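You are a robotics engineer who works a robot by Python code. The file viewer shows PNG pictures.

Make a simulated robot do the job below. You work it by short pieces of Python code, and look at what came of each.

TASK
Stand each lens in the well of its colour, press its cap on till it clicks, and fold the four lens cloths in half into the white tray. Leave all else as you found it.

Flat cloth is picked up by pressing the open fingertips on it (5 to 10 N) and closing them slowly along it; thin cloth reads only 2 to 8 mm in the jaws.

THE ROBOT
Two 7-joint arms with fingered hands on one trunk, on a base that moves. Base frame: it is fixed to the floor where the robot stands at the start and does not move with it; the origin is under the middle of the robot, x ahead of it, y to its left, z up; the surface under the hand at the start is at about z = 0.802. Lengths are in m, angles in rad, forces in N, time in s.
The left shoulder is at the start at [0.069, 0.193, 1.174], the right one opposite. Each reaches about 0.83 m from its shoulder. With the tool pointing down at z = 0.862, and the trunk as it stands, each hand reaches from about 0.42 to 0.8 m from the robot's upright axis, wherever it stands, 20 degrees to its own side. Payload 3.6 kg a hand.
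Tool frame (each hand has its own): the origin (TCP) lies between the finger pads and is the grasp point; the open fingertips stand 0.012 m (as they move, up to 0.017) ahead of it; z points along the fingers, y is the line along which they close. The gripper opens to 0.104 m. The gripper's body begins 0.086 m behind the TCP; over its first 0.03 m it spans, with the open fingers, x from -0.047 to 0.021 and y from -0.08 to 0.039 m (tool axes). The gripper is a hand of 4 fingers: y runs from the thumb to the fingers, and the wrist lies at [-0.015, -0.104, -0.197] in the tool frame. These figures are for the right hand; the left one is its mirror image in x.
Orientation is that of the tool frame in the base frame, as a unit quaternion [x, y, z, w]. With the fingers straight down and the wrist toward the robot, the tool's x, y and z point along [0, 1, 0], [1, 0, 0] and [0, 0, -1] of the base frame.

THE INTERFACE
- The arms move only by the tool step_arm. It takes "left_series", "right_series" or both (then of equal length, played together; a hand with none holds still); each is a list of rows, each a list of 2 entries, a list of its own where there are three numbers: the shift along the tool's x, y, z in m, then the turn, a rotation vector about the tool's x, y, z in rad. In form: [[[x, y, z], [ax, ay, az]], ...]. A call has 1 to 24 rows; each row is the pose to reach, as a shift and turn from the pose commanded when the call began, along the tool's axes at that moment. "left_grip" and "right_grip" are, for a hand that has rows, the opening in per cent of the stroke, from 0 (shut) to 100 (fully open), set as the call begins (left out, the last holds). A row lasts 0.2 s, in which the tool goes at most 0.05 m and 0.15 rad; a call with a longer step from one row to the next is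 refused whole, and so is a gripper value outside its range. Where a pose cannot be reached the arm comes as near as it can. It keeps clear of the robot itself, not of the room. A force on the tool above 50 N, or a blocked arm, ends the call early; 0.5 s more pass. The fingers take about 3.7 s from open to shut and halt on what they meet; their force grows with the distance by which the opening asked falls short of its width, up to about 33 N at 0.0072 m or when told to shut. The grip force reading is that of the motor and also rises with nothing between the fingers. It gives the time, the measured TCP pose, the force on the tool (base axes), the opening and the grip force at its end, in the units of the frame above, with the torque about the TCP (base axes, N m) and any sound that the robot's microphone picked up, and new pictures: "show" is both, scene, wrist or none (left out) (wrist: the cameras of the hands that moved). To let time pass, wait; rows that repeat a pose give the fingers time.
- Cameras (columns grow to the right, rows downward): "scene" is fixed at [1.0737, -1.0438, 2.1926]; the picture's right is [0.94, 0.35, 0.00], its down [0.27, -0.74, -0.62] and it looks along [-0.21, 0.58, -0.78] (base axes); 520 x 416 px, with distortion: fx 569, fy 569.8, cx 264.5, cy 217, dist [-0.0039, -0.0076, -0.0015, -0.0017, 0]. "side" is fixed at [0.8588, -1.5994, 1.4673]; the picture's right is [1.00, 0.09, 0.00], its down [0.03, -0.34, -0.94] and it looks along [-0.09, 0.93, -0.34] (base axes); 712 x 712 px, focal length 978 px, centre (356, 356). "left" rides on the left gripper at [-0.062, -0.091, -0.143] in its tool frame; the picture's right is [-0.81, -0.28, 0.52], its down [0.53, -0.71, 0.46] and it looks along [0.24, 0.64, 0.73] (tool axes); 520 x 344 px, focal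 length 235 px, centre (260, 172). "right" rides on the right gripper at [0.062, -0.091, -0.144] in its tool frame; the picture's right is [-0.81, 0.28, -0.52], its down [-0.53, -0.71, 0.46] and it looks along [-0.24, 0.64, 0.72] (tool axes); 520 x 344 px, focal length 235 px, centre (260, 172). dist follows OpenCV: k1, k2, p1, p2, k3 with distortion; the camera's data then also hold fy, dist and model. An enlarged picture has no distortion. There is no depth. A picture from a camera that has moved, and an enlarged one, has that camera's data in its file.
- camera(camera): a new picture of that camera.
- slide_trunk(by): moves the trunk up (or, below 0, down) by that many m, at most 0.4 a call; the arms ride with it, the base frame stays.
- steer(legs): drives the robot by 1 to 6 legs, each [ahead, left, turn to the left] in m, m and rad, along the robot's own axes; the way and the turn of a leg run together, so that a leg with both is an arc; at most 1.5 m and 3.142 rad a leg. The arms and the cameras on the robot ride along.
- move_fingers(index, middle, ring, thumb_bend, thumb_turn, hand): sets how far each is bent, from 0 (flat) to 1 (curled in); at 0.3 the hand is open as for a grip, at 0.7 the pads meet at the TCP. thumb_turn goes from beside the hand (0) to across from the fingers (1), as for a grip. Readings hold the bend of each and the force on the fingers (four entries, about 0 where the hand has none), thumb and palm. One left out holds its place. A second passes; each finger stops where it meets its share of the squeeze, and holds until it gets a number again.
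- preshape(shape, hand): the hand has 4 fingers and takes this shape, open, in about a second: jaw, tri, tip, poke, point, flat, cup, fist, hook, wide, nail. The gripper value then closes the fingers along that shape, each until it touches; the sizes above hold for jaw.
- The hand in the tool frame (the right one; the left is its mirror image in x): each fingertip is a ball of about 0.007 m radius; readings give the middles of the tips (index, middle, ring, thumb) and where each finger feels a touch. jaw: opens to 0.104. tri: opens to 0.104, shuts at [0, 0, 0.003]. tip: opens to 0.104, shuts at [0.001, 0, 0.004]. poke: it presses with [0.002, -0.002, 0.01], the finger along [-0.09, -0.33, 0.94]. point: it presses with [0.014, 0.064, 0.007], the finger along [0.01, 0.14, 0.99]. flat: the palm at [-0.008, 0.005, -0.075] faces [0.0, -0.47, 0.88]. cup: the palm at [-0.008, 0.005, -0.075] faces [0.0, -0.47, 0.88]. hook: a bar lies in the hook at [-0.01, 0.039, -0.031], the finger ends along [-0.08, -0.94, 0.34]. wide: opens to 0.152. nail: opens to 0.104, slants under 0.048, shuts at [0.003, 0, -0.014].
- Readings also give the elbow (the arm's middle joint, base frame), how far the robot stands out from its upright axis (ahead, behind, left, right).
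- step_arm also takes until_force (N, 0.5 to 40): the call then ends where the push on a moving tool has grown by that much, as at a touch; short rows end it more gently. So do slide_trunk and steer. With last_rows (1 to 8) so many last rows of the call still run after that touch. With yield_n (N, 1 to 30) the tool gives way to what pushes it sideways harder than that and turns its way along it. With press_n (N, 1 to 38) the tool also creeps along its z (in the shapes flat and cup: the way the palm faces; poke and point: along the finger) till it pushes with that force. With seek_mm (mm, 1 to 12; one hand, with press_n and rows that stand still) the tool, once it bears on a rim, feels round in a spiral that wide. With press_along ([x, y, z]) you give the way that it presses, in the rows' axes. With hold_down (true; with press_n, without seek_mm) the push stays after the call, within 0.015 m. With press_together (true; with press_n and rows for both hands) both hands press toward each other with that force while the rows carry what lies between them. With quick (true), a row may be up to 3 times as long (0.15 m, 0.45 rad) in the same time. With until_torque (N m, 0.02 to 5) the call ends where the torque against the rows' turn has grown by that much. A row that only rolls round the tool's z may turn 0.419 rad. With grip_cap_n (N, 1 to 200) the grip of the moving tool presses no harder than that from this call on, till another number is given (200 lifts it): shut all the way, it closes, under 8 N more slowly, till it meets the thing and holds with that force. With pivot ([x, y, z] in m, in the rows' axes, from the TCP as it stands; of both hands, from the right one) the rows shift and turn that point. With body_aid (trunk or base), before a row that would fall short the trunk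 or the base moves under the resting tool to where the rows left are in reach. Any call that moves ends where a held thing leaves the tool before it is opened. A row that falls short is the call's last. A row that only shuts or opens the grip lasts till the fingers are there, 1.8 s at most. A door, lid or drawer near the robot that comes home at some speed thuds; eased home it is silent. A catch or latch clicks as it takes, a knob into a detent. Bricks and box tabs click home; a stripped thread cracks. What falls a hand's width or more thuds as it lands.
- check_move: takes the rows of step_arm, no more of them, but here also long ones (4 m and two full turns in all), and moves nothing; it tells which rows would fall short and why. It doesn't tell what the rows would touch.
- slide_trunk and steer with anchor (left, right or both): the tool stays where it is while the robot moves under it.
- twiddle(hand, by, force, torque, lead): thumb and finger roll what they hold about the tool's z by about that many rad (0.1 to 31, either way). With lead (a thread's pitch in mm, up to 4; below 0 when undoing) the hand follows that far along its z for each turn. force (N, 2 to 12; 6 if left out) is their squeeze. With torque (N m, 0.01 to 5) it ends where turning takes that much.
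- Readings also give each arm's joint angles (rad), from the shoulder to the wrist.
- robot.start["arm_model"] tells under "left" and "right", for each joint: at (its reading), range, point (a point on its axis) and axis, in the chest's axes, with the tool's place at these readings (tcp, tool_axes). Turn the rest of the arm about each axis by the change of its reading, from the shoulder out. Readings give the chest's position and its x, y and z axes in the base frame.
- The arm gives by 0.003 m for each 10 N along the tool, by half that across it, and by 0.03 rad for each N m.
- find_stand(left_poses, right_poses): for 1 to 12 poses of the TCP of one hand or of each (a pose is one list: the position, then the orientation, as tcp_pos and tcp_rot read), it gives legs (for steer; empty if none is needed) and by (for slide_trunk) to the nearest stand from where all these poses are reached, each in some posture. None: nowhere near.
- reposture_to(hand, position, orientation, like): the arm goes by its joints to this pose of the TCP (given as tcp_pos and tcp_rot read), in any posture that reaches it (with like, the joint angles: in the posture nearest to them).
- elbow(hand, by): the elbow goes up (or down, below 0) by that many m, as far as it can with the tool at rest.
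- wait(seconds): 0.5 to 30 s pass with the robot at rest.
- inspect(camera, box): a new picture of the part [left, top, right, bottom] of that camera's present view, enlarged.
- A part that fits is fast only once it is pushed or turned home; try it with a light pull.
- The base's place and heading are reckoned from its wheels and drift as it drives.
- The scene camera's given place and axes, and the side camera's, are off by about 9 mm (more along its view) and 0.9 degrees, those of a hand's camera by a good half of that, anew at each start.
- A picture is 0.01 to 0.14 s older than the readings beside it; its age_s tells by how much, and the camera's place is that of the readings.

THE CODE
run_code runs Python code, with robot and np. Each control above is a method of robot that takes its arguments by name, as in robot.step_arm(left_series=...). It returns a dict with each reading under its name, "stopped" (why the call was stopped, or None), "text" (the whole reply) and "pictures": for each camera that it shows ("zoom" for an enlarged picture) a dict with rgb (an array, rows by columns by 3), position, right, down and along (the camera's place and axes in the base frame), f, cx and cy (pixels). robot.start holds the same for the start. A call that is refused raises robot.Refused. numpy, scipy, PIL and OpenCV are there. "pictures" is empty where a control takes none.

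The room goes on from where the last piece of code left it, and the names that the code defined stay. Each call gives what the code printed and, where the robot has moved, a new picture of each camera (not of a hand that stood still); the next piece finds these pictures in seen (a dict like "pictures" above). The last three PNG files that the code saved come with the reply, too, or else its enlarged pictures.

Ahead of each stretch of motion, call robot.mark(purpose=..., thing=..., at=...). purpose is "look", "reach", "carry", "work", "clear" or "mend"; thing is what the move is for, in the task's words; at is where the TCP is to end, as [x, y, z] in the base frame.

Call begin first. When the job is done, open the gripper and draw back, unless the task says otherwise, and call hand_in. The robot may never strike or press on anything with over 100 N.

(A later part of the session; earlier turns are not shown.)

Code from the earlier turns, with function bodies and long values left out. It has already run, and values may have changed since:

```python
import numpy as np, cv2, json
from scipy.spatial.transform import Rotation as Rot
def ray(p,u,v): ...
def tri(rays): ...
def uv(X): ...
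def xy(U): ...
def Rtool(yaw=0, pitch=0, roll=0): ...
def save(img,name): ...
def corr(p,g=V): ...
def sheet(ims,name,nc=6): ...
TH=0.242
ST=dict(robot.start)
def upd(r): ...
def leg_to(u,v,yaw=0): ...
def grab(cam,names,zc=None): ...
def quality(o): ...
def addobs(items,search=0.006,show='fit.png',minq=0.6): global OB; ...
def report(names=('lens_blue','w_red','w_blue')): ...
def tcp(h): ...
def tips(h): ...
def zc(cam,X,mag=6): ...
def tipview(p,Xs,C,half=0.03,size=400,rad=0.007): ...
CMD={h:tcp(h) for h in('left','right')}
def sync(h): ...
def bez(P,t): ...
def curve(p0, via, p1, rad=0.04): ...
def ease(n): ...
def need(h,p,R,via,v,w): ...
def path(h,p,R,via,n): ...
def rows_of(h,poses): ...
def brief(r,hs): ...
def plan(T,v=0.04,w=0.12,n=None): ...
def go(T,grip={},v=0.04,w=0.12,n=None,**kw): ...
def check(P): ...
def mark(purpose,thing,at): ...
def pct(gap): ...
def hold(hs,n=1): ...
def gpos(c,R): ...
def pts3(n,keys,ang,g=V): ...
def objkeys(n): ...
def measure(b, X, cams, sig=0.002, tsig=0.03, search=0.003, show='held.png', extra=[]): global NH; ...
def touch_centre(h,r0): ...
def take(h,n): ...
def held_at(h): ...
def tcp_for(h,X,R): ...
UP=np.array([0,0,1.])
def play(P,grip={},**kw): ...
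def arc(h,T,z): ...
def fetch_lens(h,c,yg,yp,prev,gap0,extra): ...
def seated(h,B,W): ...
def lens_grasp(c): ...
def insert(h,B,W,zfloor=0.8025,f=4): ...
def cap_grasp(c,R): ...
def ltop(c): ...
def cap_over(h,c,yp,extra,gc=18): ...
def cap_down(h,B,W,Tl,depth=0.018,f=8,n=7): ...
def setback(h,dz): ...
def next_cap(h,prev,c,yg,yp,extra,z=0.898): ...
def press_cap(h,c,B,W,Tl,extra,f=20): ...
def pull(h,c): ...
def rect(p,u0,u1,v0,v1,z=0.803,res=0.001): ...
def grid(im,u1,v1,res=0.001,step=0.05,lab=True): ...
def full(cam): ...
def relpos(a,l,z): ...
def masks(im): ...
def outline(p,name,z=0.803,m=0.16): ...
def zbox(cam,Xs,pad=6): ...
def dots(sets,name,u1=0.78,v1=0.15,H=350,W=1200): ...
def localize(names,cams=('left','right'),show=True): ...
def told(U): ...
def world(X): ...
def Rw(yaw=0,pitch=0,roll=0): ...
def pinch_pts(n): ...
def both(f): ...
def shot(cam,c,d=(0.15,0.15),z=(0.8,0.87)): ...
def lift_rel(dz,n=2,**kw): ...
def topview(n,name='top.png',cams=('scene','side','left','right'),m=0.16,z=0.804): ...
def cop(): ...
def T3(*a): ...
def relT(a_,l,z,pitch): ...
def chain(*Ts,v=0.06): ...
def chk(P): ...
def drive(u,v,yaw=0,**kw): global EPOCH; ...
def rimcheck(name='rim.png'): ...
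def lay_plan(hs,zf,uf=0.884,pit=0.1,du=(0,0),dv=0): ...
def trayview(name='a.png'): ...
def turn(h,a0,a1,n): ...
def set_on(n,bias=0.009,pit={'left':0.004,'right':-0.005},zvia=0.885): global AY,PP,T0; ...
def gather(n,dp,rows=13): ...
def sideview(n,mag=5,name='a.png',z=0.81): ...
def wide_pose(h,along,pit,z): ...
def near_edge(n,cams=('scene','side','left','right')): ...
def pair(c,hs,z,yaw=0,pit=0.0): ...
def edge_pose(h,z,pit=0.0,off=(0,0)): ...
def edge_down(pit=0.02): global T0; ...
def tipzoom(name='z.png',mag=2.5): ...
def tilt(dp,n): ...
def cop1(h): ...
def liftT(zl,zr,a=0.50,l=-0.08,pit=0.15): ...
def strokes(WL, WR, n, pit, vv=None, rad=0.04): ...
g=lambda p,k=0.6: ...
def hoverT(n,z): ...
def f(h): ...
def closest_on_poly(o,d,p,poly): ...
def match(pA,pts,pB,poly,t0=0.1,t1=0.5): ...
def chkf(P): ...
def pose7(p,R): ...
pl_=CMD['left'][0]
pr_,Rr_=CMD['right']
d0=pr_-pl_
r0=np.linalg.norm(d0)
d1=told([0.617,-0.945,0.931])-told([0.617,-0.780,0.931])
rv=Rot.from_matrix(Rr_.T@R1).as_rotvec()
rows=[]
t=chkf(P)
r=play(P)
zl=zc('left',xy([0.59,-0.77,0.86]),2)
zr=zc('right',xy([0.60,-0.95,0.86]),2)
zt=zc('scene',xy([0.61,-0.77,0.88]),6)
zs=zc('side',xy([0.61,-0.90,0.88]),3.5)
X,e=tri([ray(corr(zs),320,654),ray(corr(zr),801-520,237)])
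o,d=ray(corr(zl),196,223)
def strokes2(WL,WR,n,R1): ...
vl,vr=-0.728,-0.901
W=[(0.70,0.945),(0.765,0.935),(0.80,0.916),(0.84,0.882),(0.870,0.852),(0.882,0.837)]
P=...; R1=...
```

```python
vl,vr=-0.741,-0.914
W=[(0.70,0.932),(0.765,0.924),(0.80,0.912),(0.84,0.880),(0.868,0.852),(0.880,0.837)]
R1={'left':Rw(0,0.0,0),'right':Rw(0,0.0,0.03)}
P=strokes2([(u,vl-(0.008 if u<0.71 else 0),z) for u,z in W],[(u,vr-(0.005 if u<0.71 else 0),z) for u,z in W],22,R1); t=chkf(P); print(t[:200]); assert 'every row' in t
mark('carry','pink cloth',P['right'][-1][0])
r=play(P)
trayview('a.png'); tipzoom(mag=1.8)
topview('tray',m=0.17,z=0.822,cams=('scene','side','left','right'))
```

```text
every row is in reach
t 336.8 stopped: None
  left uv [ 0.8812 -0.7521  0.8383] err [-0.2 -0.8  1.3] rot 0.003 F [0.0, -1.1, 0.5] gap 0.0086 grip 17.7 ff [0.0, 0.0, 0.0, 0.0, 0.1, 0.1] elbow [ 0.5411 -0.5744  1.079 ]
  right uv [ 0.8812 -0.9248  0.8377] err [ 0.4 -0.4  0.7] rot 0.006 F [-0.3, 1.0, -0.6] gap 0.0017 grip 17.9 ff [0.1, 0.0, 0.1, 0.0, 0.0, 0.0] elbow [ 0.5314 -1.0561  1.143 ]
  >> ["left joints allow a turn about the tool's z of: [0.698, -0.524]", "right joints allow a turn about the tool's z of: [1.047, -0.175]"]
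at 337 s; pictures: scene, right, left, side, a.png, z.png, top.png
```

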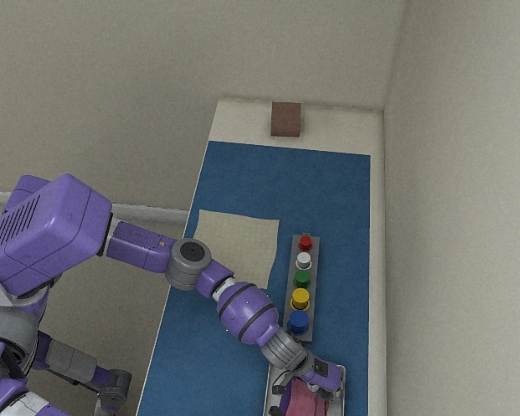

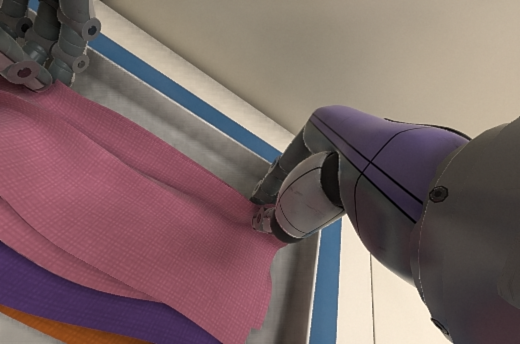

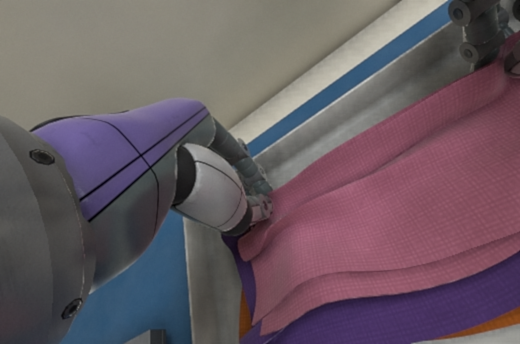

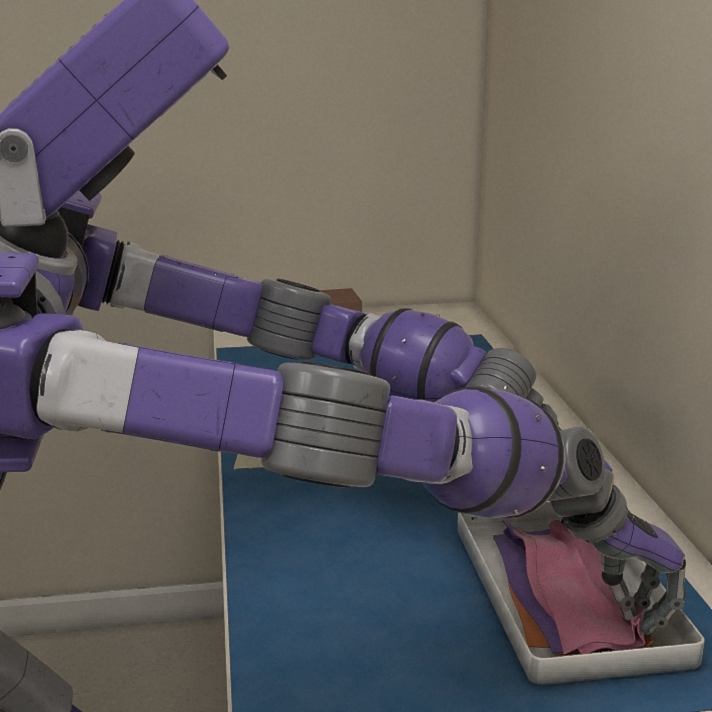

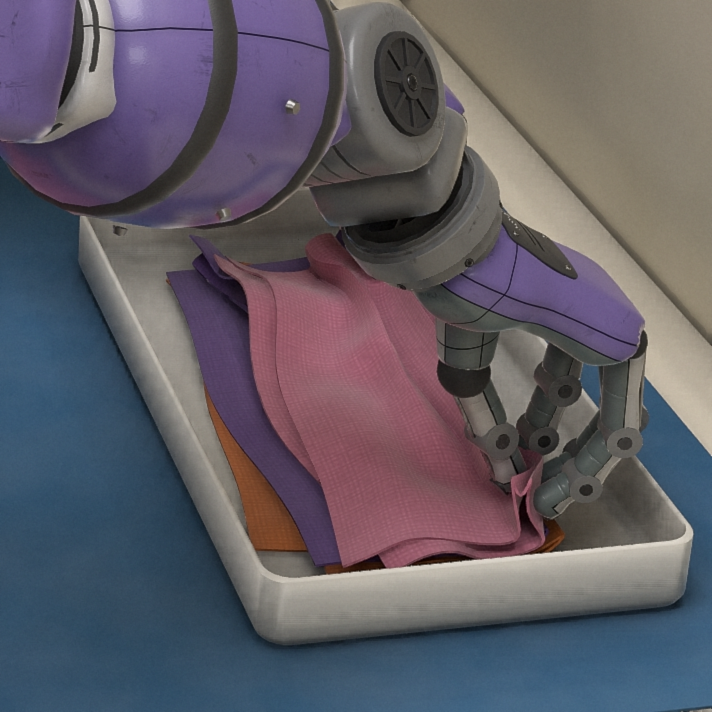

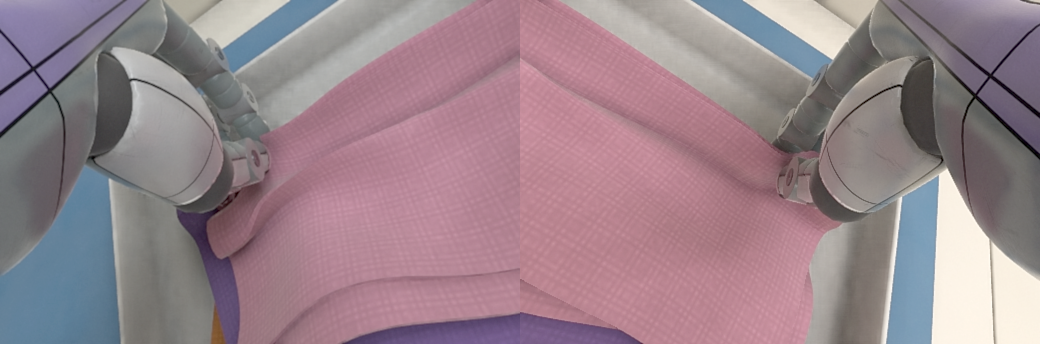

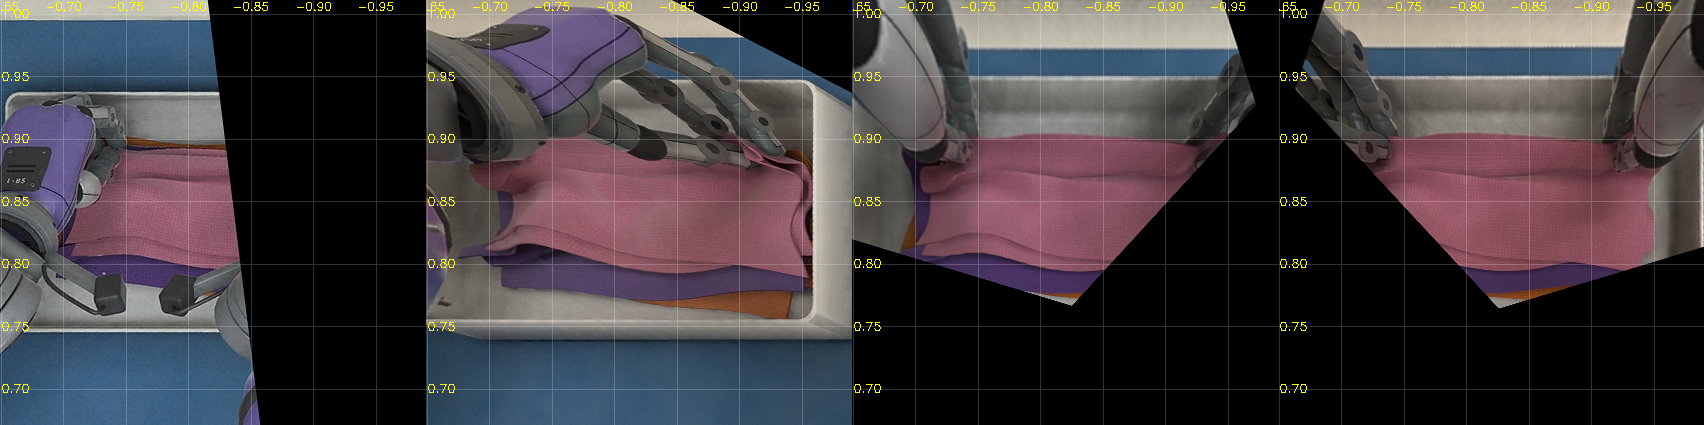

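```python
z6=zc('side',xy([0.835,-0.93,0.82]),7); save(g(z6,0.7),'a.png')
z7=zc('side',xy([0.82,-0.73,0.825]),8); save(g(z7,0.7),'b.png')
zt=zc('scene',xy([0.82,-0.73,0.825]),8); zl=zc('left',xy([0.82,-0.71,0.825]),3); zr=zc('right',xy([0.82,-0.92,0.825]),3)
sheet([g(zt,0.7)[:344],g(zl,0.6),g(zr,0.6)],'z.png',3)
```

```text
at 337 s; pictures: a.png, b.png, z.png
```

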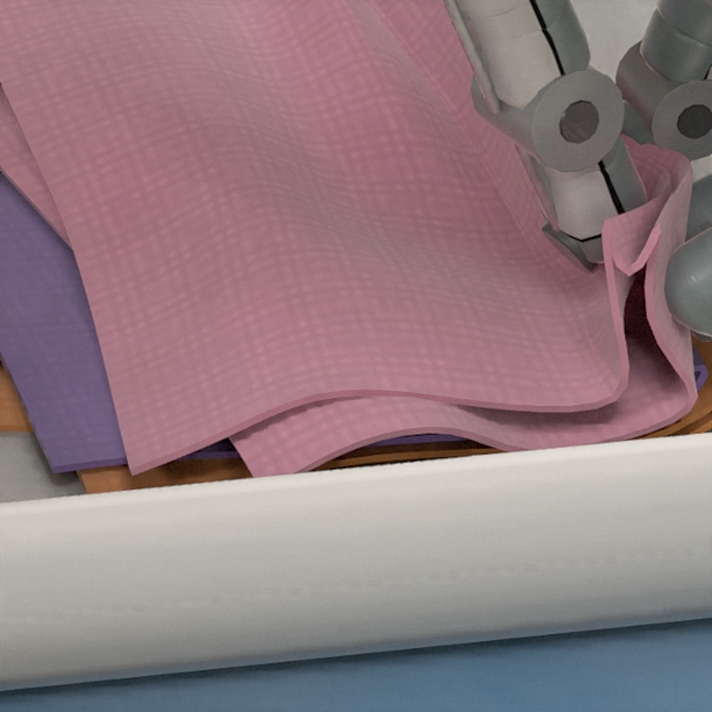

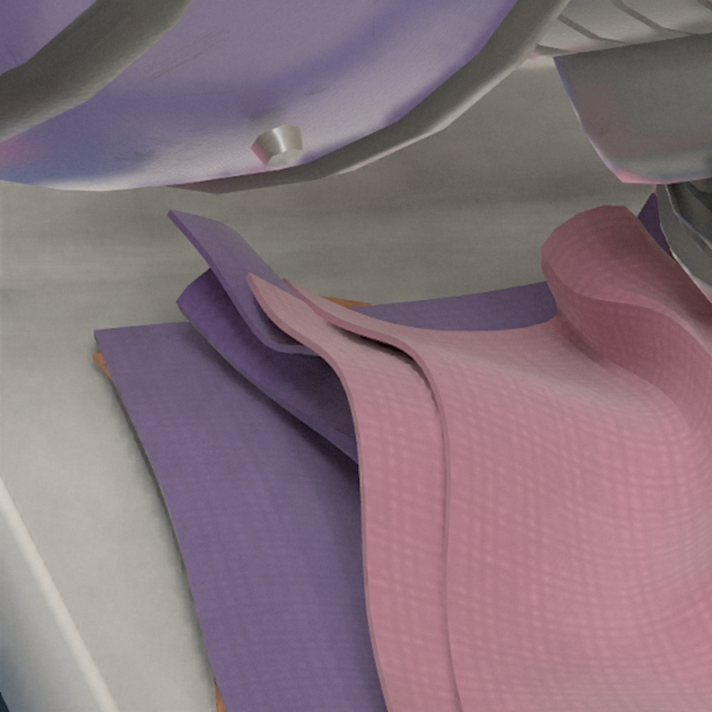

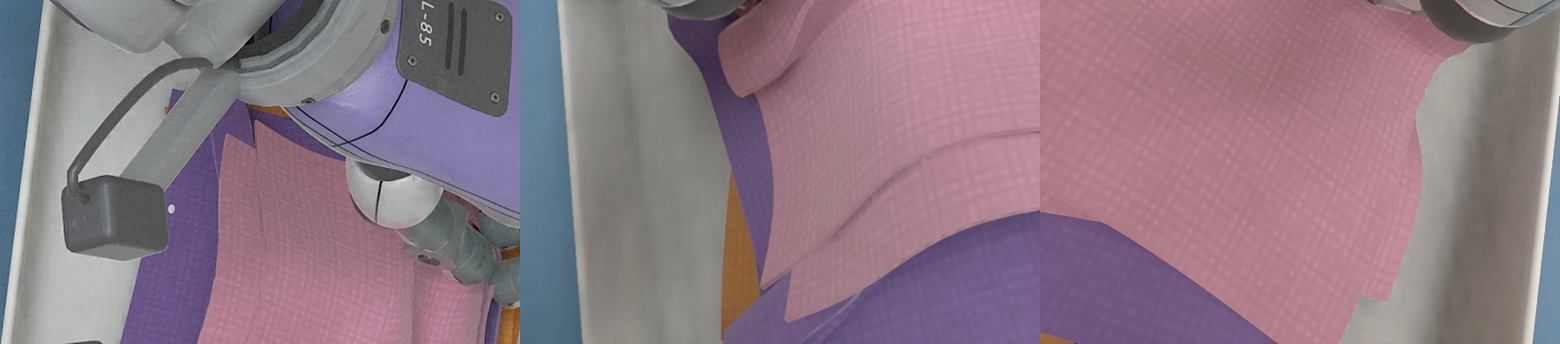

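```python
W=[(0.862,0.862),(0.835,0.895),(0.822,0.93),(0.835,0.953),(0.875,0.96)]
R1={'left':Rw(0,0.08,0),'right':Rw(0,0.08,0.03)}
P=strokes2([(u,vl,z) for u,z in W],[(u,vr,z) for u,z in W],14,R1); t=chkf(P); print(t[:200]); assert 'every row' in t
mark('mend','purple cloth',P['right'][-1][0])
r=play(P)
trayview('a.png')
zl=zc('left',xy([0.82,-0.76,0.82]),1.8); zr=zc('right',xy([0.82,-0.88,0.82]),1.8); sheet([g(zl,0.6),g(zr,0.6)],'z.png',2)
topview('tray',m=0.17,z=0.815,cams=('scene','side','left','right'))
```

```text
every row is in reach
t 339.9 stopped: None
  left uv [ 0.8763 -0.7522  0.9602] err [-0.1 -1.   0.2] rot 0.002 F [0.0, -0.2, 0.3] gap 0.0086 grip 18.1 ff [0.1, 0.0, 0.1, 0.0, 0.0, 0.1] elbow [ 0.5512 -0.5336  1.128 ]
  right uv [ 0.8757 -0.9243  0.9607] err [-0.3 -0.1  0.7] rot 0.005 F [-0.4, 0.2, -0.5] gap 0.0017 grip 17.4 ff [0.0, 0.1, 0.0, 0.0, 0.0, 0.0] elbow [ 0.5145 -1.0911  1.212 ]
  >> ["left joints allow a turn about the tool's z of: [1.047, -0.873]", "right joints allow a turn about the tool's z of: [1.396, -0.349]"]
at 341 s; pictures: scene, right, left, side, a.png, z.png, top.png
```

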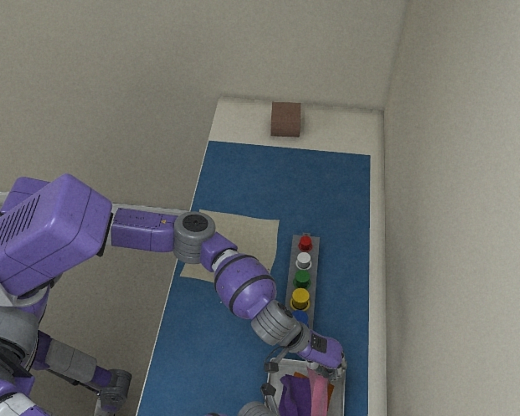

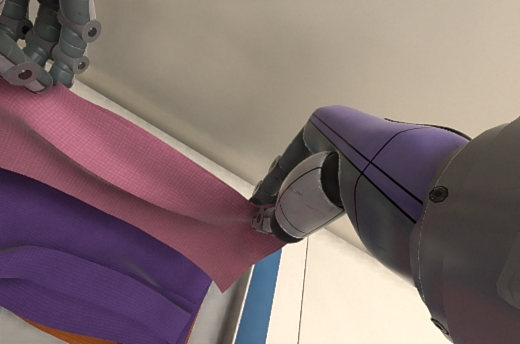

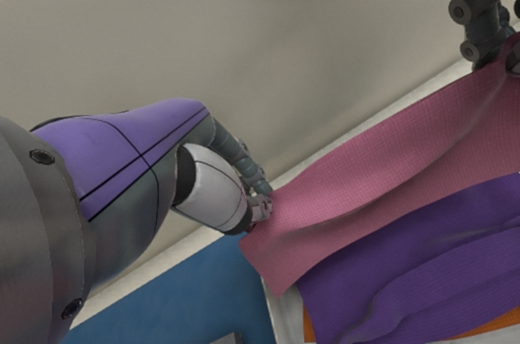

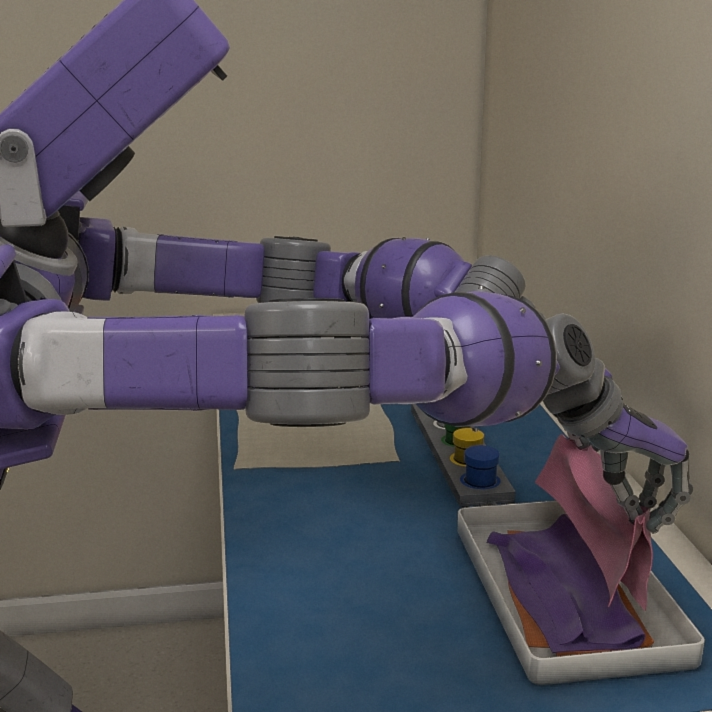

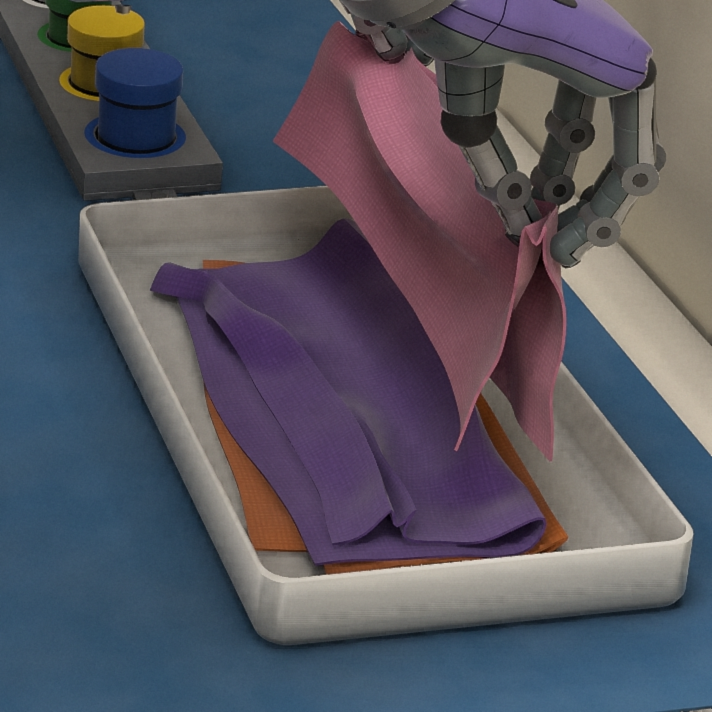

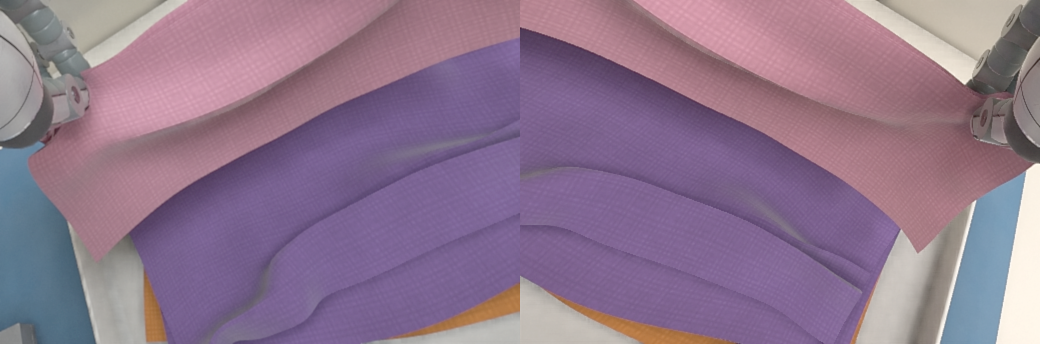

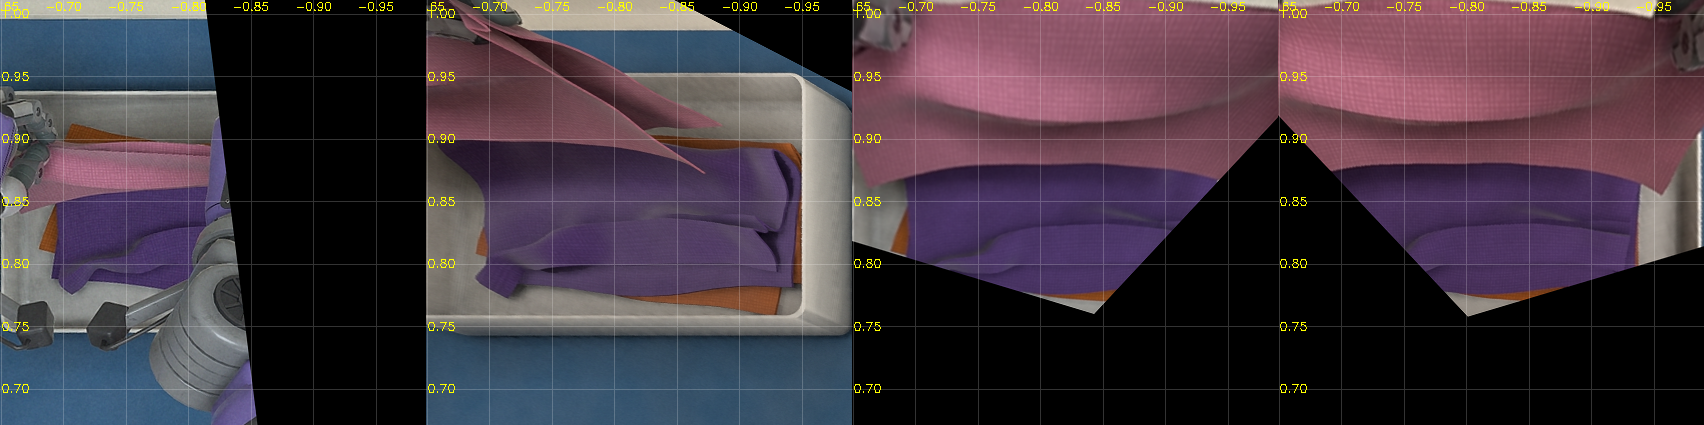

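```python
W=[(0.80,0.96),(0.74,0.955),(0.722,0.942),(0.735,0.928),(0.77,0.924),(0.797,0.912),(0.825,0.882),(0.849,0.853),(0.857,0.836)]
R1={'left':Rw(0,0.0,0),'right':Rw(0,0.0,0.03)}
P=strokes2([(u,vl,z) for u,z in W],[(u,vr,z) for u,z in W],24,R1); t=chkf(P); print(t[:200]); assert 'every row' in t
mark('carry','pink cloth',P['right'][-1][0])
r=play(P)
trayview('a.png')
z7=zc('side',xy([0.81,-0.73,0.825]),8); save(g(z7,0.7),'b.png')
topview('tray',m=0.17,z=0.82,cams=('scene','side','left','right'))
```

```text
every row is in reach
t 346.1 stopped: None
  left uv [ 0.8582 -0.7522  0.8366] err [-0.2 -1.   0.6] rot 0.006 F [-0.2, -0.5, 0.1] gap 0.0086 grip 18.5 ff [0.0, 0.0, 0.1, 0.0, 0.1, 0.0] elbow [ 0.5391 -0.5451  1.072 ]
  right uv [ 0.8581 -0.9245  0.8362] err [ 0.1 -0.2  0.2] rot 0.007 F [0.0, 0.2, 0.1] gap 0.0017 grip 17.7 ff [0.0, 0.1, 0.1, 0.1, 0.0, 0.1] elbow [ 0.5247 -1.0751  1.154 ]
  >> ["left joints allow a turn about the tool's z of: [0.873, -0.698]", "right joints allow a turn about the tool's z of: [1.222, -0.175]"]
at 346 s; pictures: scene, right, left, side, a.png, b.png, top.png
```

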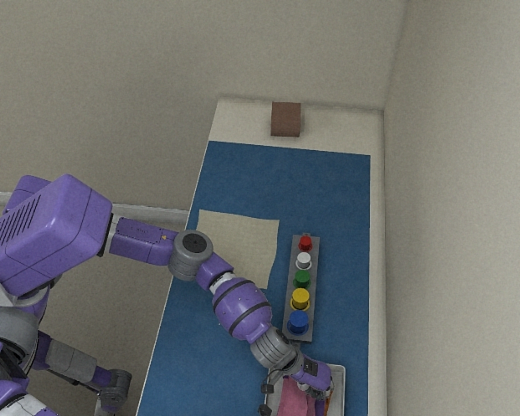

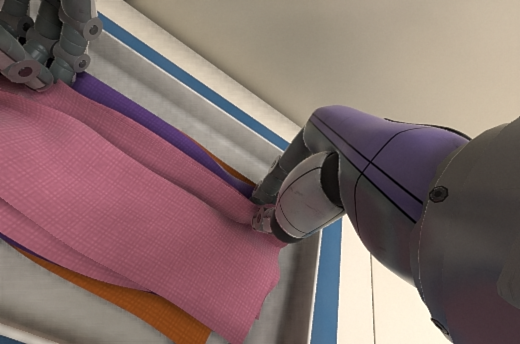

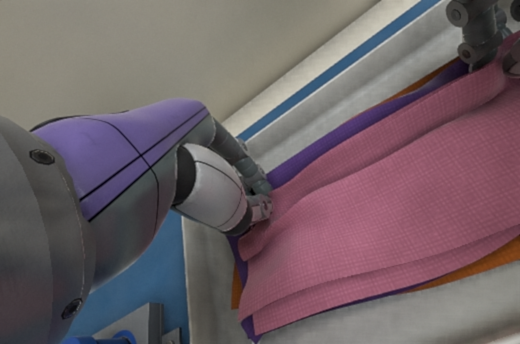

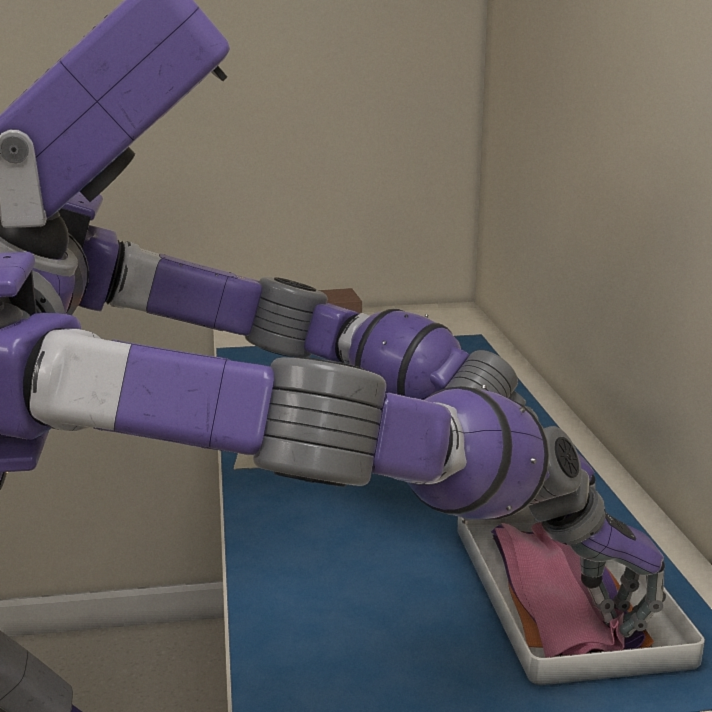

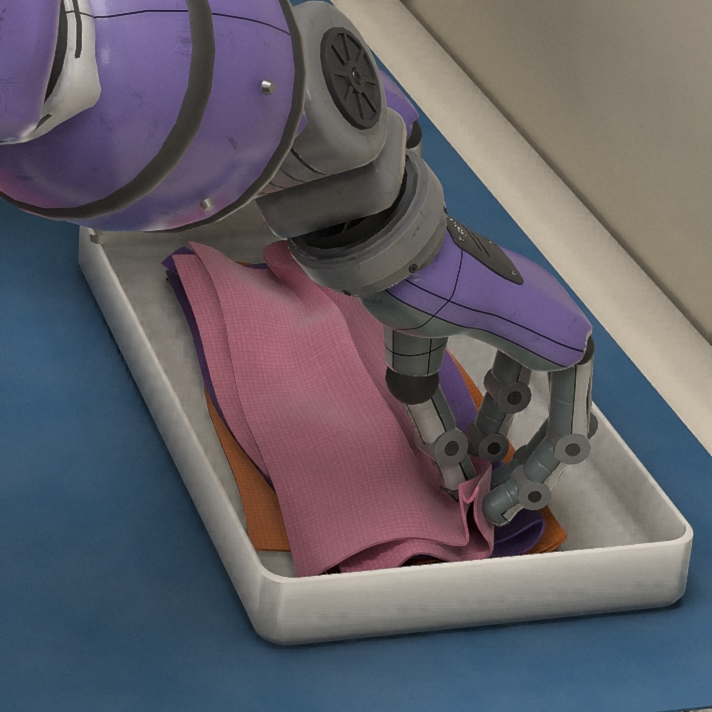

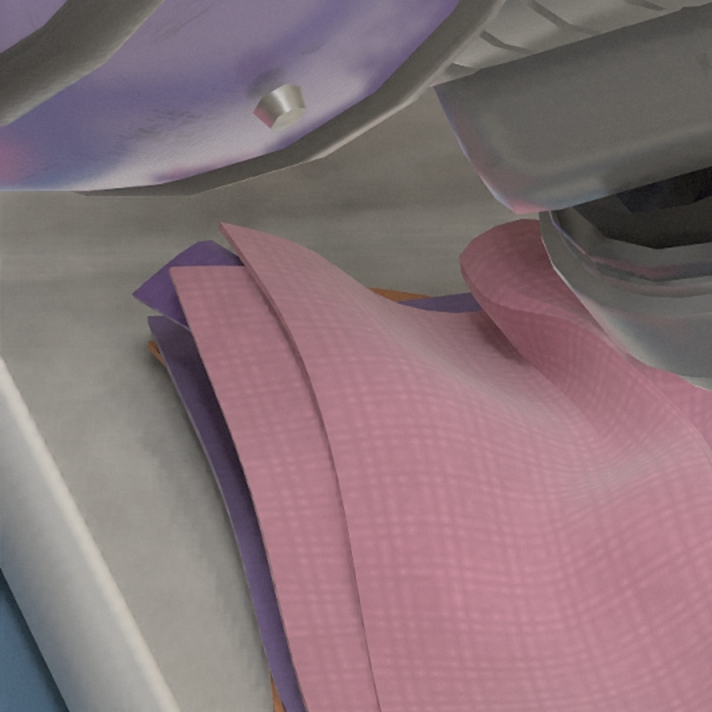

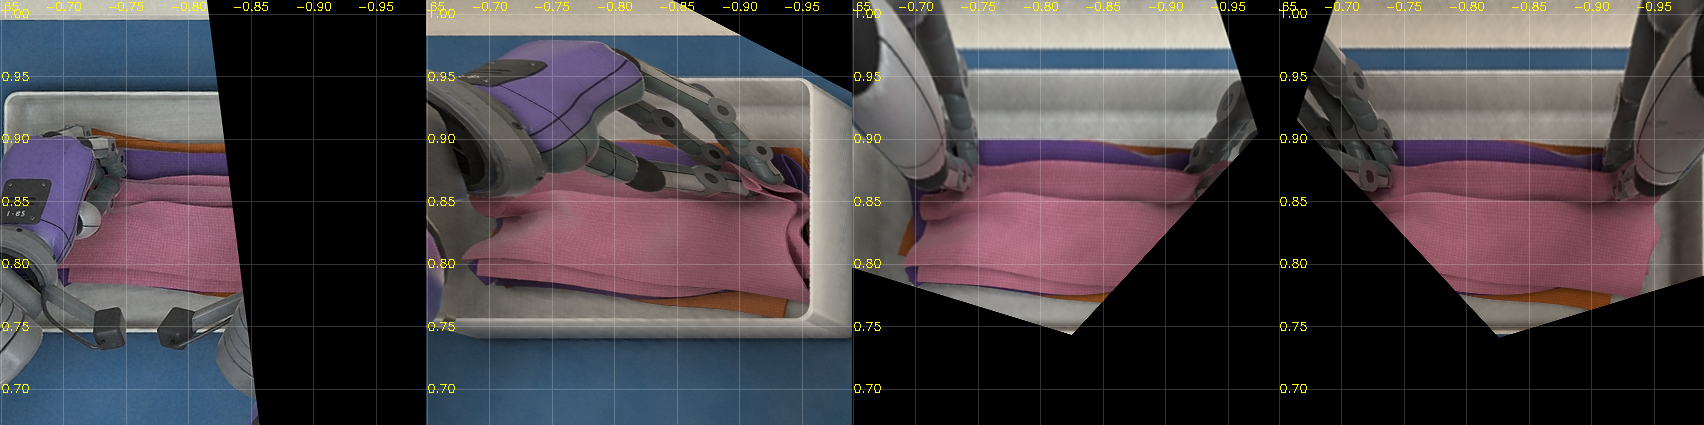

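```python
mark('clear','pink cloth',CMD['right'][0]+UP*0.002)
fw=xy([1,0,0])-xy([0,0,0])
r=play(both(lambda h:[(CMD[h][0]+(UP*0.002+fw*0.010)*s,CMD[h][1]) for s in (0.2,0.5,0.8,1,1)]),{'left':pct(0.034),'right':pct(0.032)})
z6=zc('side',xy([0.845,-0.88,0.825]),5); save(g(z6,0.8),'a.png'); tipzoom(mag=1.8)
topview('tray',m=0.17,z=0.825,cams=('scene','side','left','right'))
```

```text
t 347.6 stopped: None
  left uv [ 0.8681 -0.7513  0.8385] err [-0.5 -0.2  0.5] rot 0.005 F [-0.1, 0.6, 0.3] gap 0.034 grip 0.0 ff [0.0, 0.1, 0.0, 0.0, 0.1, 0.1] elbow [ 0.5398 -0.5545  1.075 ]
  right uv [ 0.8684 -0.9241  0.8383] err [0.4 0.2 0.3] rot 0.007 F [-0.1, -0.5, -0.3] gap 0.0323 grip 0.1 ff [0.0, 0.1, 0.1, 0.1, 0.1, 0.0] elbow [ 0.5288 -1.0668  1.152 ]
  >> ["left joints allow a turn about the tool's z of: [0.873, -0.524]", "right joints allow a turn about the tool's z of: [1.047, -0.175]"]
at 348 s; pictures: scene, right, left, side, a.png, z.png, top.png
```

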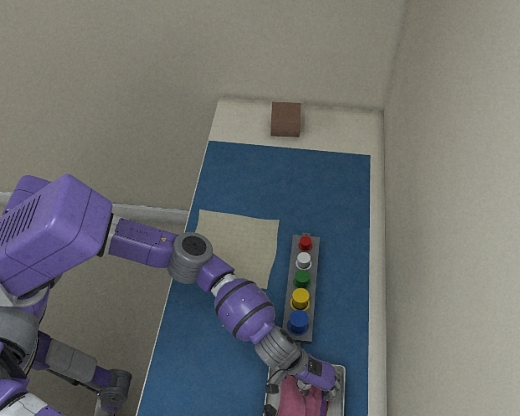

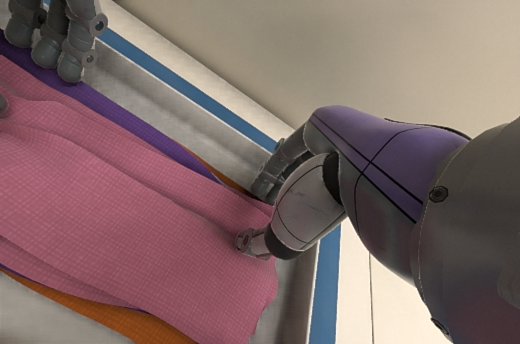

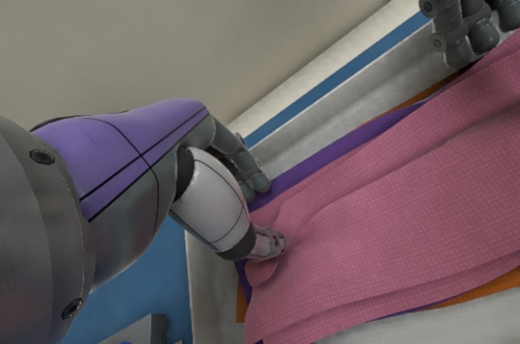

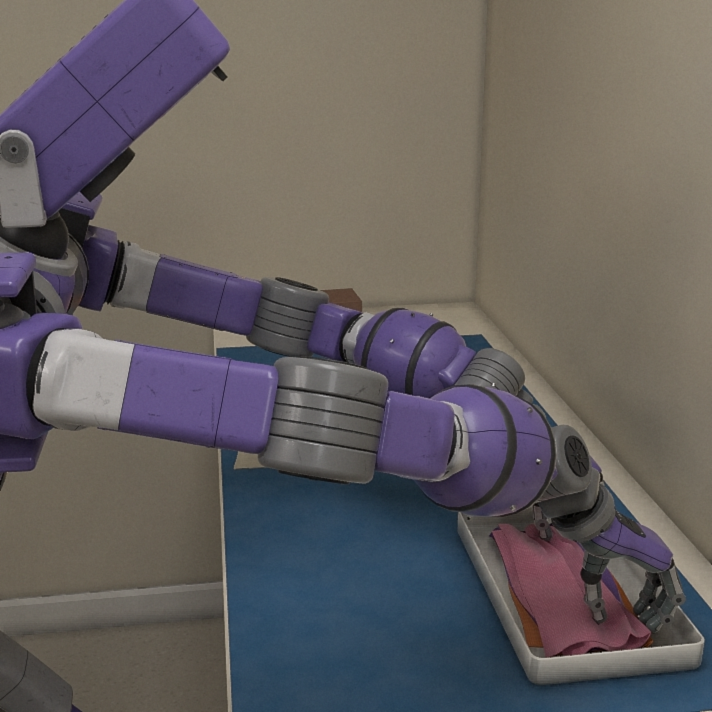

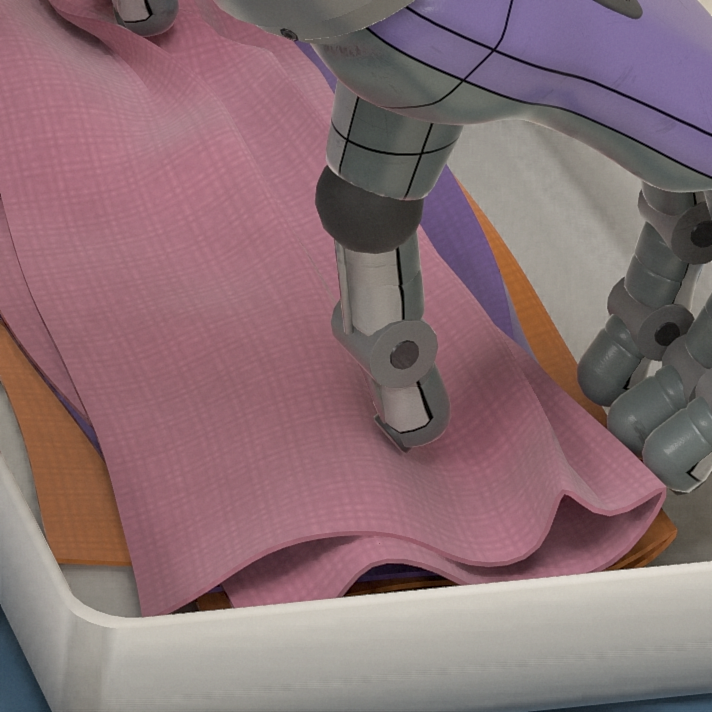

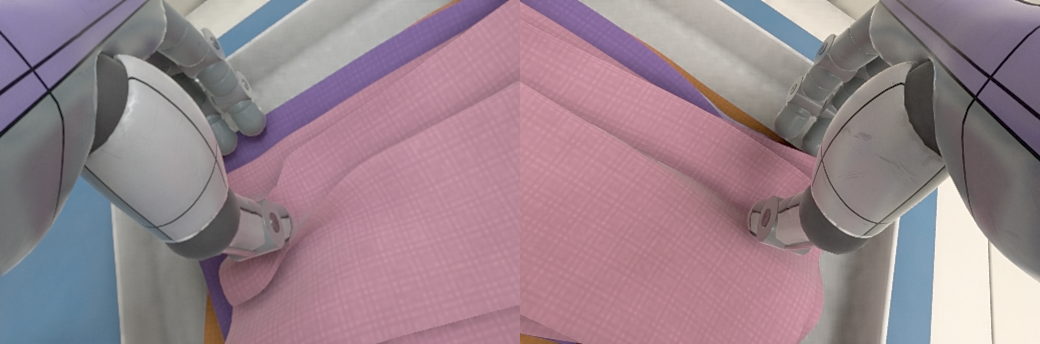

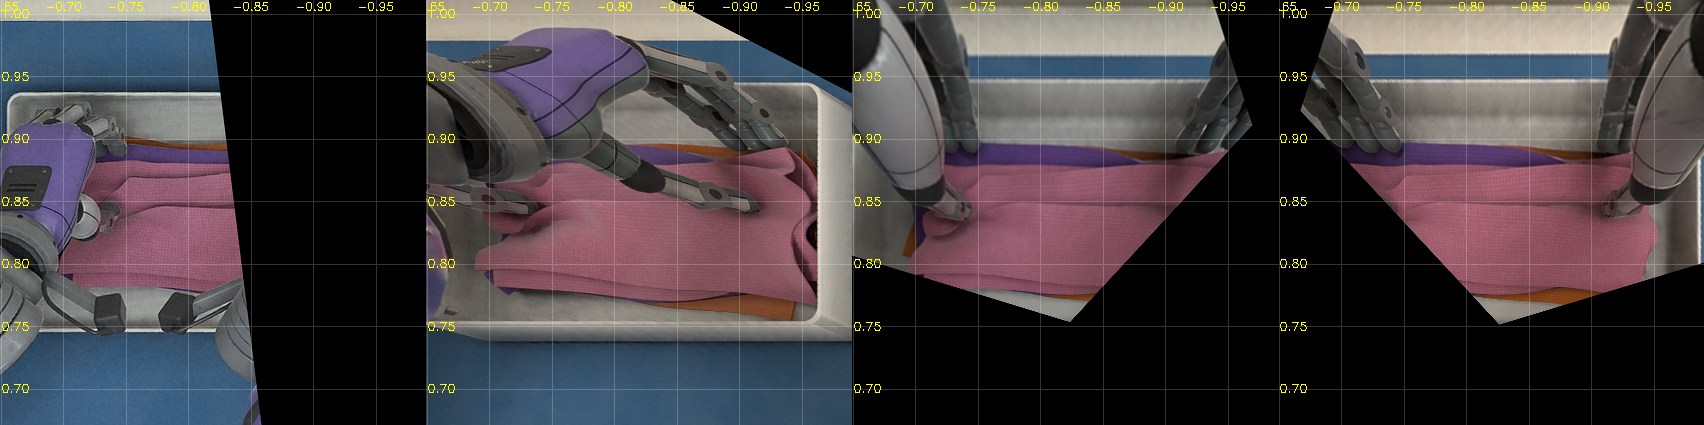

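```python
x0,y0,h0=ST['robot x, y, heading']; hd=h0-TH
PP=pinch_pts('cream'); AY=CA['cream']; print(PP)
BU,BV=0.16,-0.41
def f(h):
    p0=CMD[h][0]; T=relpos(PP[h][0]-BU,PP[h][1]-BV,0.885)
    return (T,Rtool(hd+AY,0.005),[np.r_[p0[:2],0.91],np.r_[T[:2]*0.6+p0[:2]*0.4,0.91]])
P=plan(both(f),v=0.04); t=chkf(P); print(len(P['left']),t[:300])
for h in CMD: print(h,uv(P[h][-1][0]),[np.round(uv(p),3).tolist() for p,_ in P[h]])
keep=dict(CMD)
print(chkf(chain(both(f),both(lambda h:(relpos(PP[h][0]-BU,PP[h][1]-BV,0.812),Rtool(hd+AY,0.005))),both(lambda h:(relpos(PP[h][0]-BU+0.02,PP[h][1]-BV,0.96),Rtool(hd+AY,0.05)))))[:300])
```

```text
{'left': array([ 0.5946, -0.2255]), 'right': array([ 0.5876, -0.4033])}
13 every row is in reach
left [ 0.6074 -0.5713  0.885 ] [[0.869, -0.751, 0.848], [0.869, -0.751, 0.867], [0.864, -0.748, 0.894], [0.837, -0.729, 0.91], [0.805, -0.708, 0.91], [0.774, -0.686, 0.91], [0.742, -0.664, 0.91], [0.711, -0.643, 0.908], [0.68, -0.621, 0.902], [0.649, -0.6, 0.895], [0.627, -0.585, 0.89], [0.614, -0.576, 0.886], [0.607, -0.571, 0.885]]
right [ 0.5993 -0.7491  0.885 ] [[0.868, -0.924, 0.848], [0.868, -0.924, 0.867], [0.863, -0.921, 0.895], [0.835, -0.903, 0.91], [0.803, -0.882, 0.91], [0.77, -0.861, 0.91], [0.738, -0.84, 0.91], [0.706, -0.818, 0.908], [0.674, -0.798, 0.902], [0.642, -0.777, 0.895], [0.62, -0.763, 0.89], [0.606, -0.753, 0.886], [0.599, -0.749, 0.885]]
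every row is in reach
at 348 s; pictures: scene, side
```

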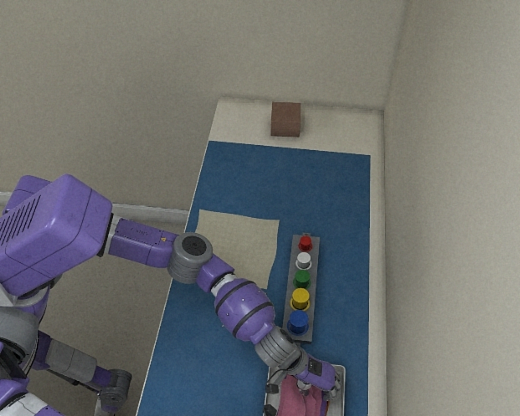

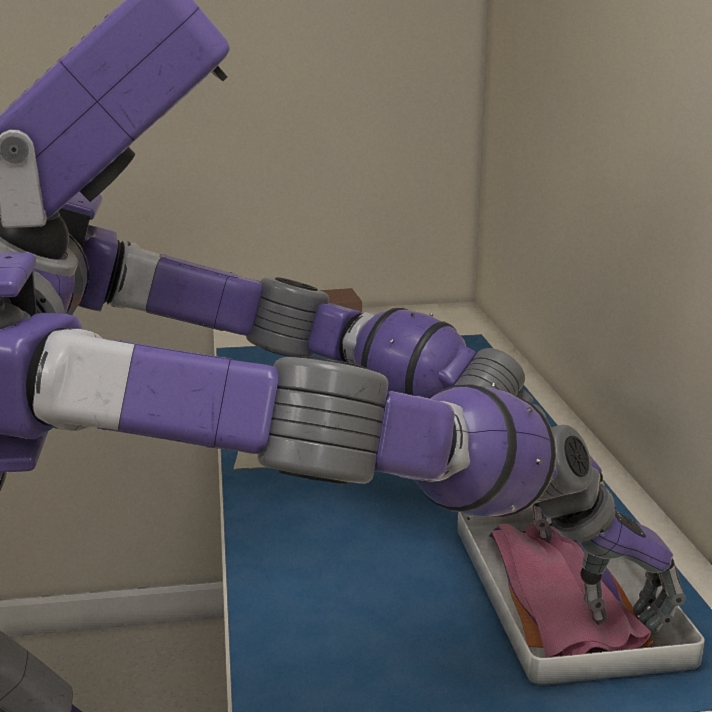

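```python
G=0.078
mark('reach','cream cloth',told([*PP['right'],0.815]))
r=play(P,{'left':pct(G),'right':pct(G)})
r=drive(BU,BV)
localize(['cream'])
trayview('a.png')
topview('tray',m=0.17,z=0.825,cams=('scene','side'))
```

```text
t 350.7 stopped: None
  left uv [ 0.6069 -0.5717  0.8855] err [-0.4 -0.5  0.5] rot 0.005 F [0.0, 0.3, 0.0] gap 0.0789 grip 0.2 ff [0.0, 0.0, 0.0, 0.0, 0.1, 0.0] elbow [ 0.3833 -0.2872  1.106 ]
  right uv [ 0.599  -0.7494  0.8852] err [-0.3 -0.3  0.2] rot 0.001 F [-0.1, -0.3, -0.2] gap 0.0779 grip 0.1 ff [0.1, 0.0, 0.0, 0.0, 0.1, 0.0] elbow [ 0.5439 -1.018   1.198 ]
  >> ["left joints allow a turn about the tool's z of: [4.189, -1.571]", "right joints allow a turn about the tool's z of: [4.712, -1.222]"]
t 354.2 stopped: None
  left uv [ 0.5939 -0.2299  0.8855] err [-0.4 -0.5  0.5] rot 0.011 F [-0.4, 0.9, 0.3] gap 0.0789 grip 0.0 ff [0.1, 0.1, 0.0, 0.0, 0.1, 0.0] elbow [0.3673 0.0525 1.106 ]
  right uv [ 0.5885 -0.4077  0.8855] err [-0.3 -0.3  0.2] rot 0.008 F [-0.6, -0.6, -0.3] gap 0.0779 grip 0.0 ff [0.0, 0.0, 0.1, 0.1, 0.0, 0.1] elbow [ 0.5363 -0.6773  1.199 ]
base [ 0.1618 -0.4141] 0.014000000000000012 [0.51, 0.26, 0.53, 0.34]
drift [-0.0048  0.003   0.0036] n 787 med res 0.0006415763655042779
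at 354 s; pictures: scene, right, left, side, loc.png, a.png, top.png
```

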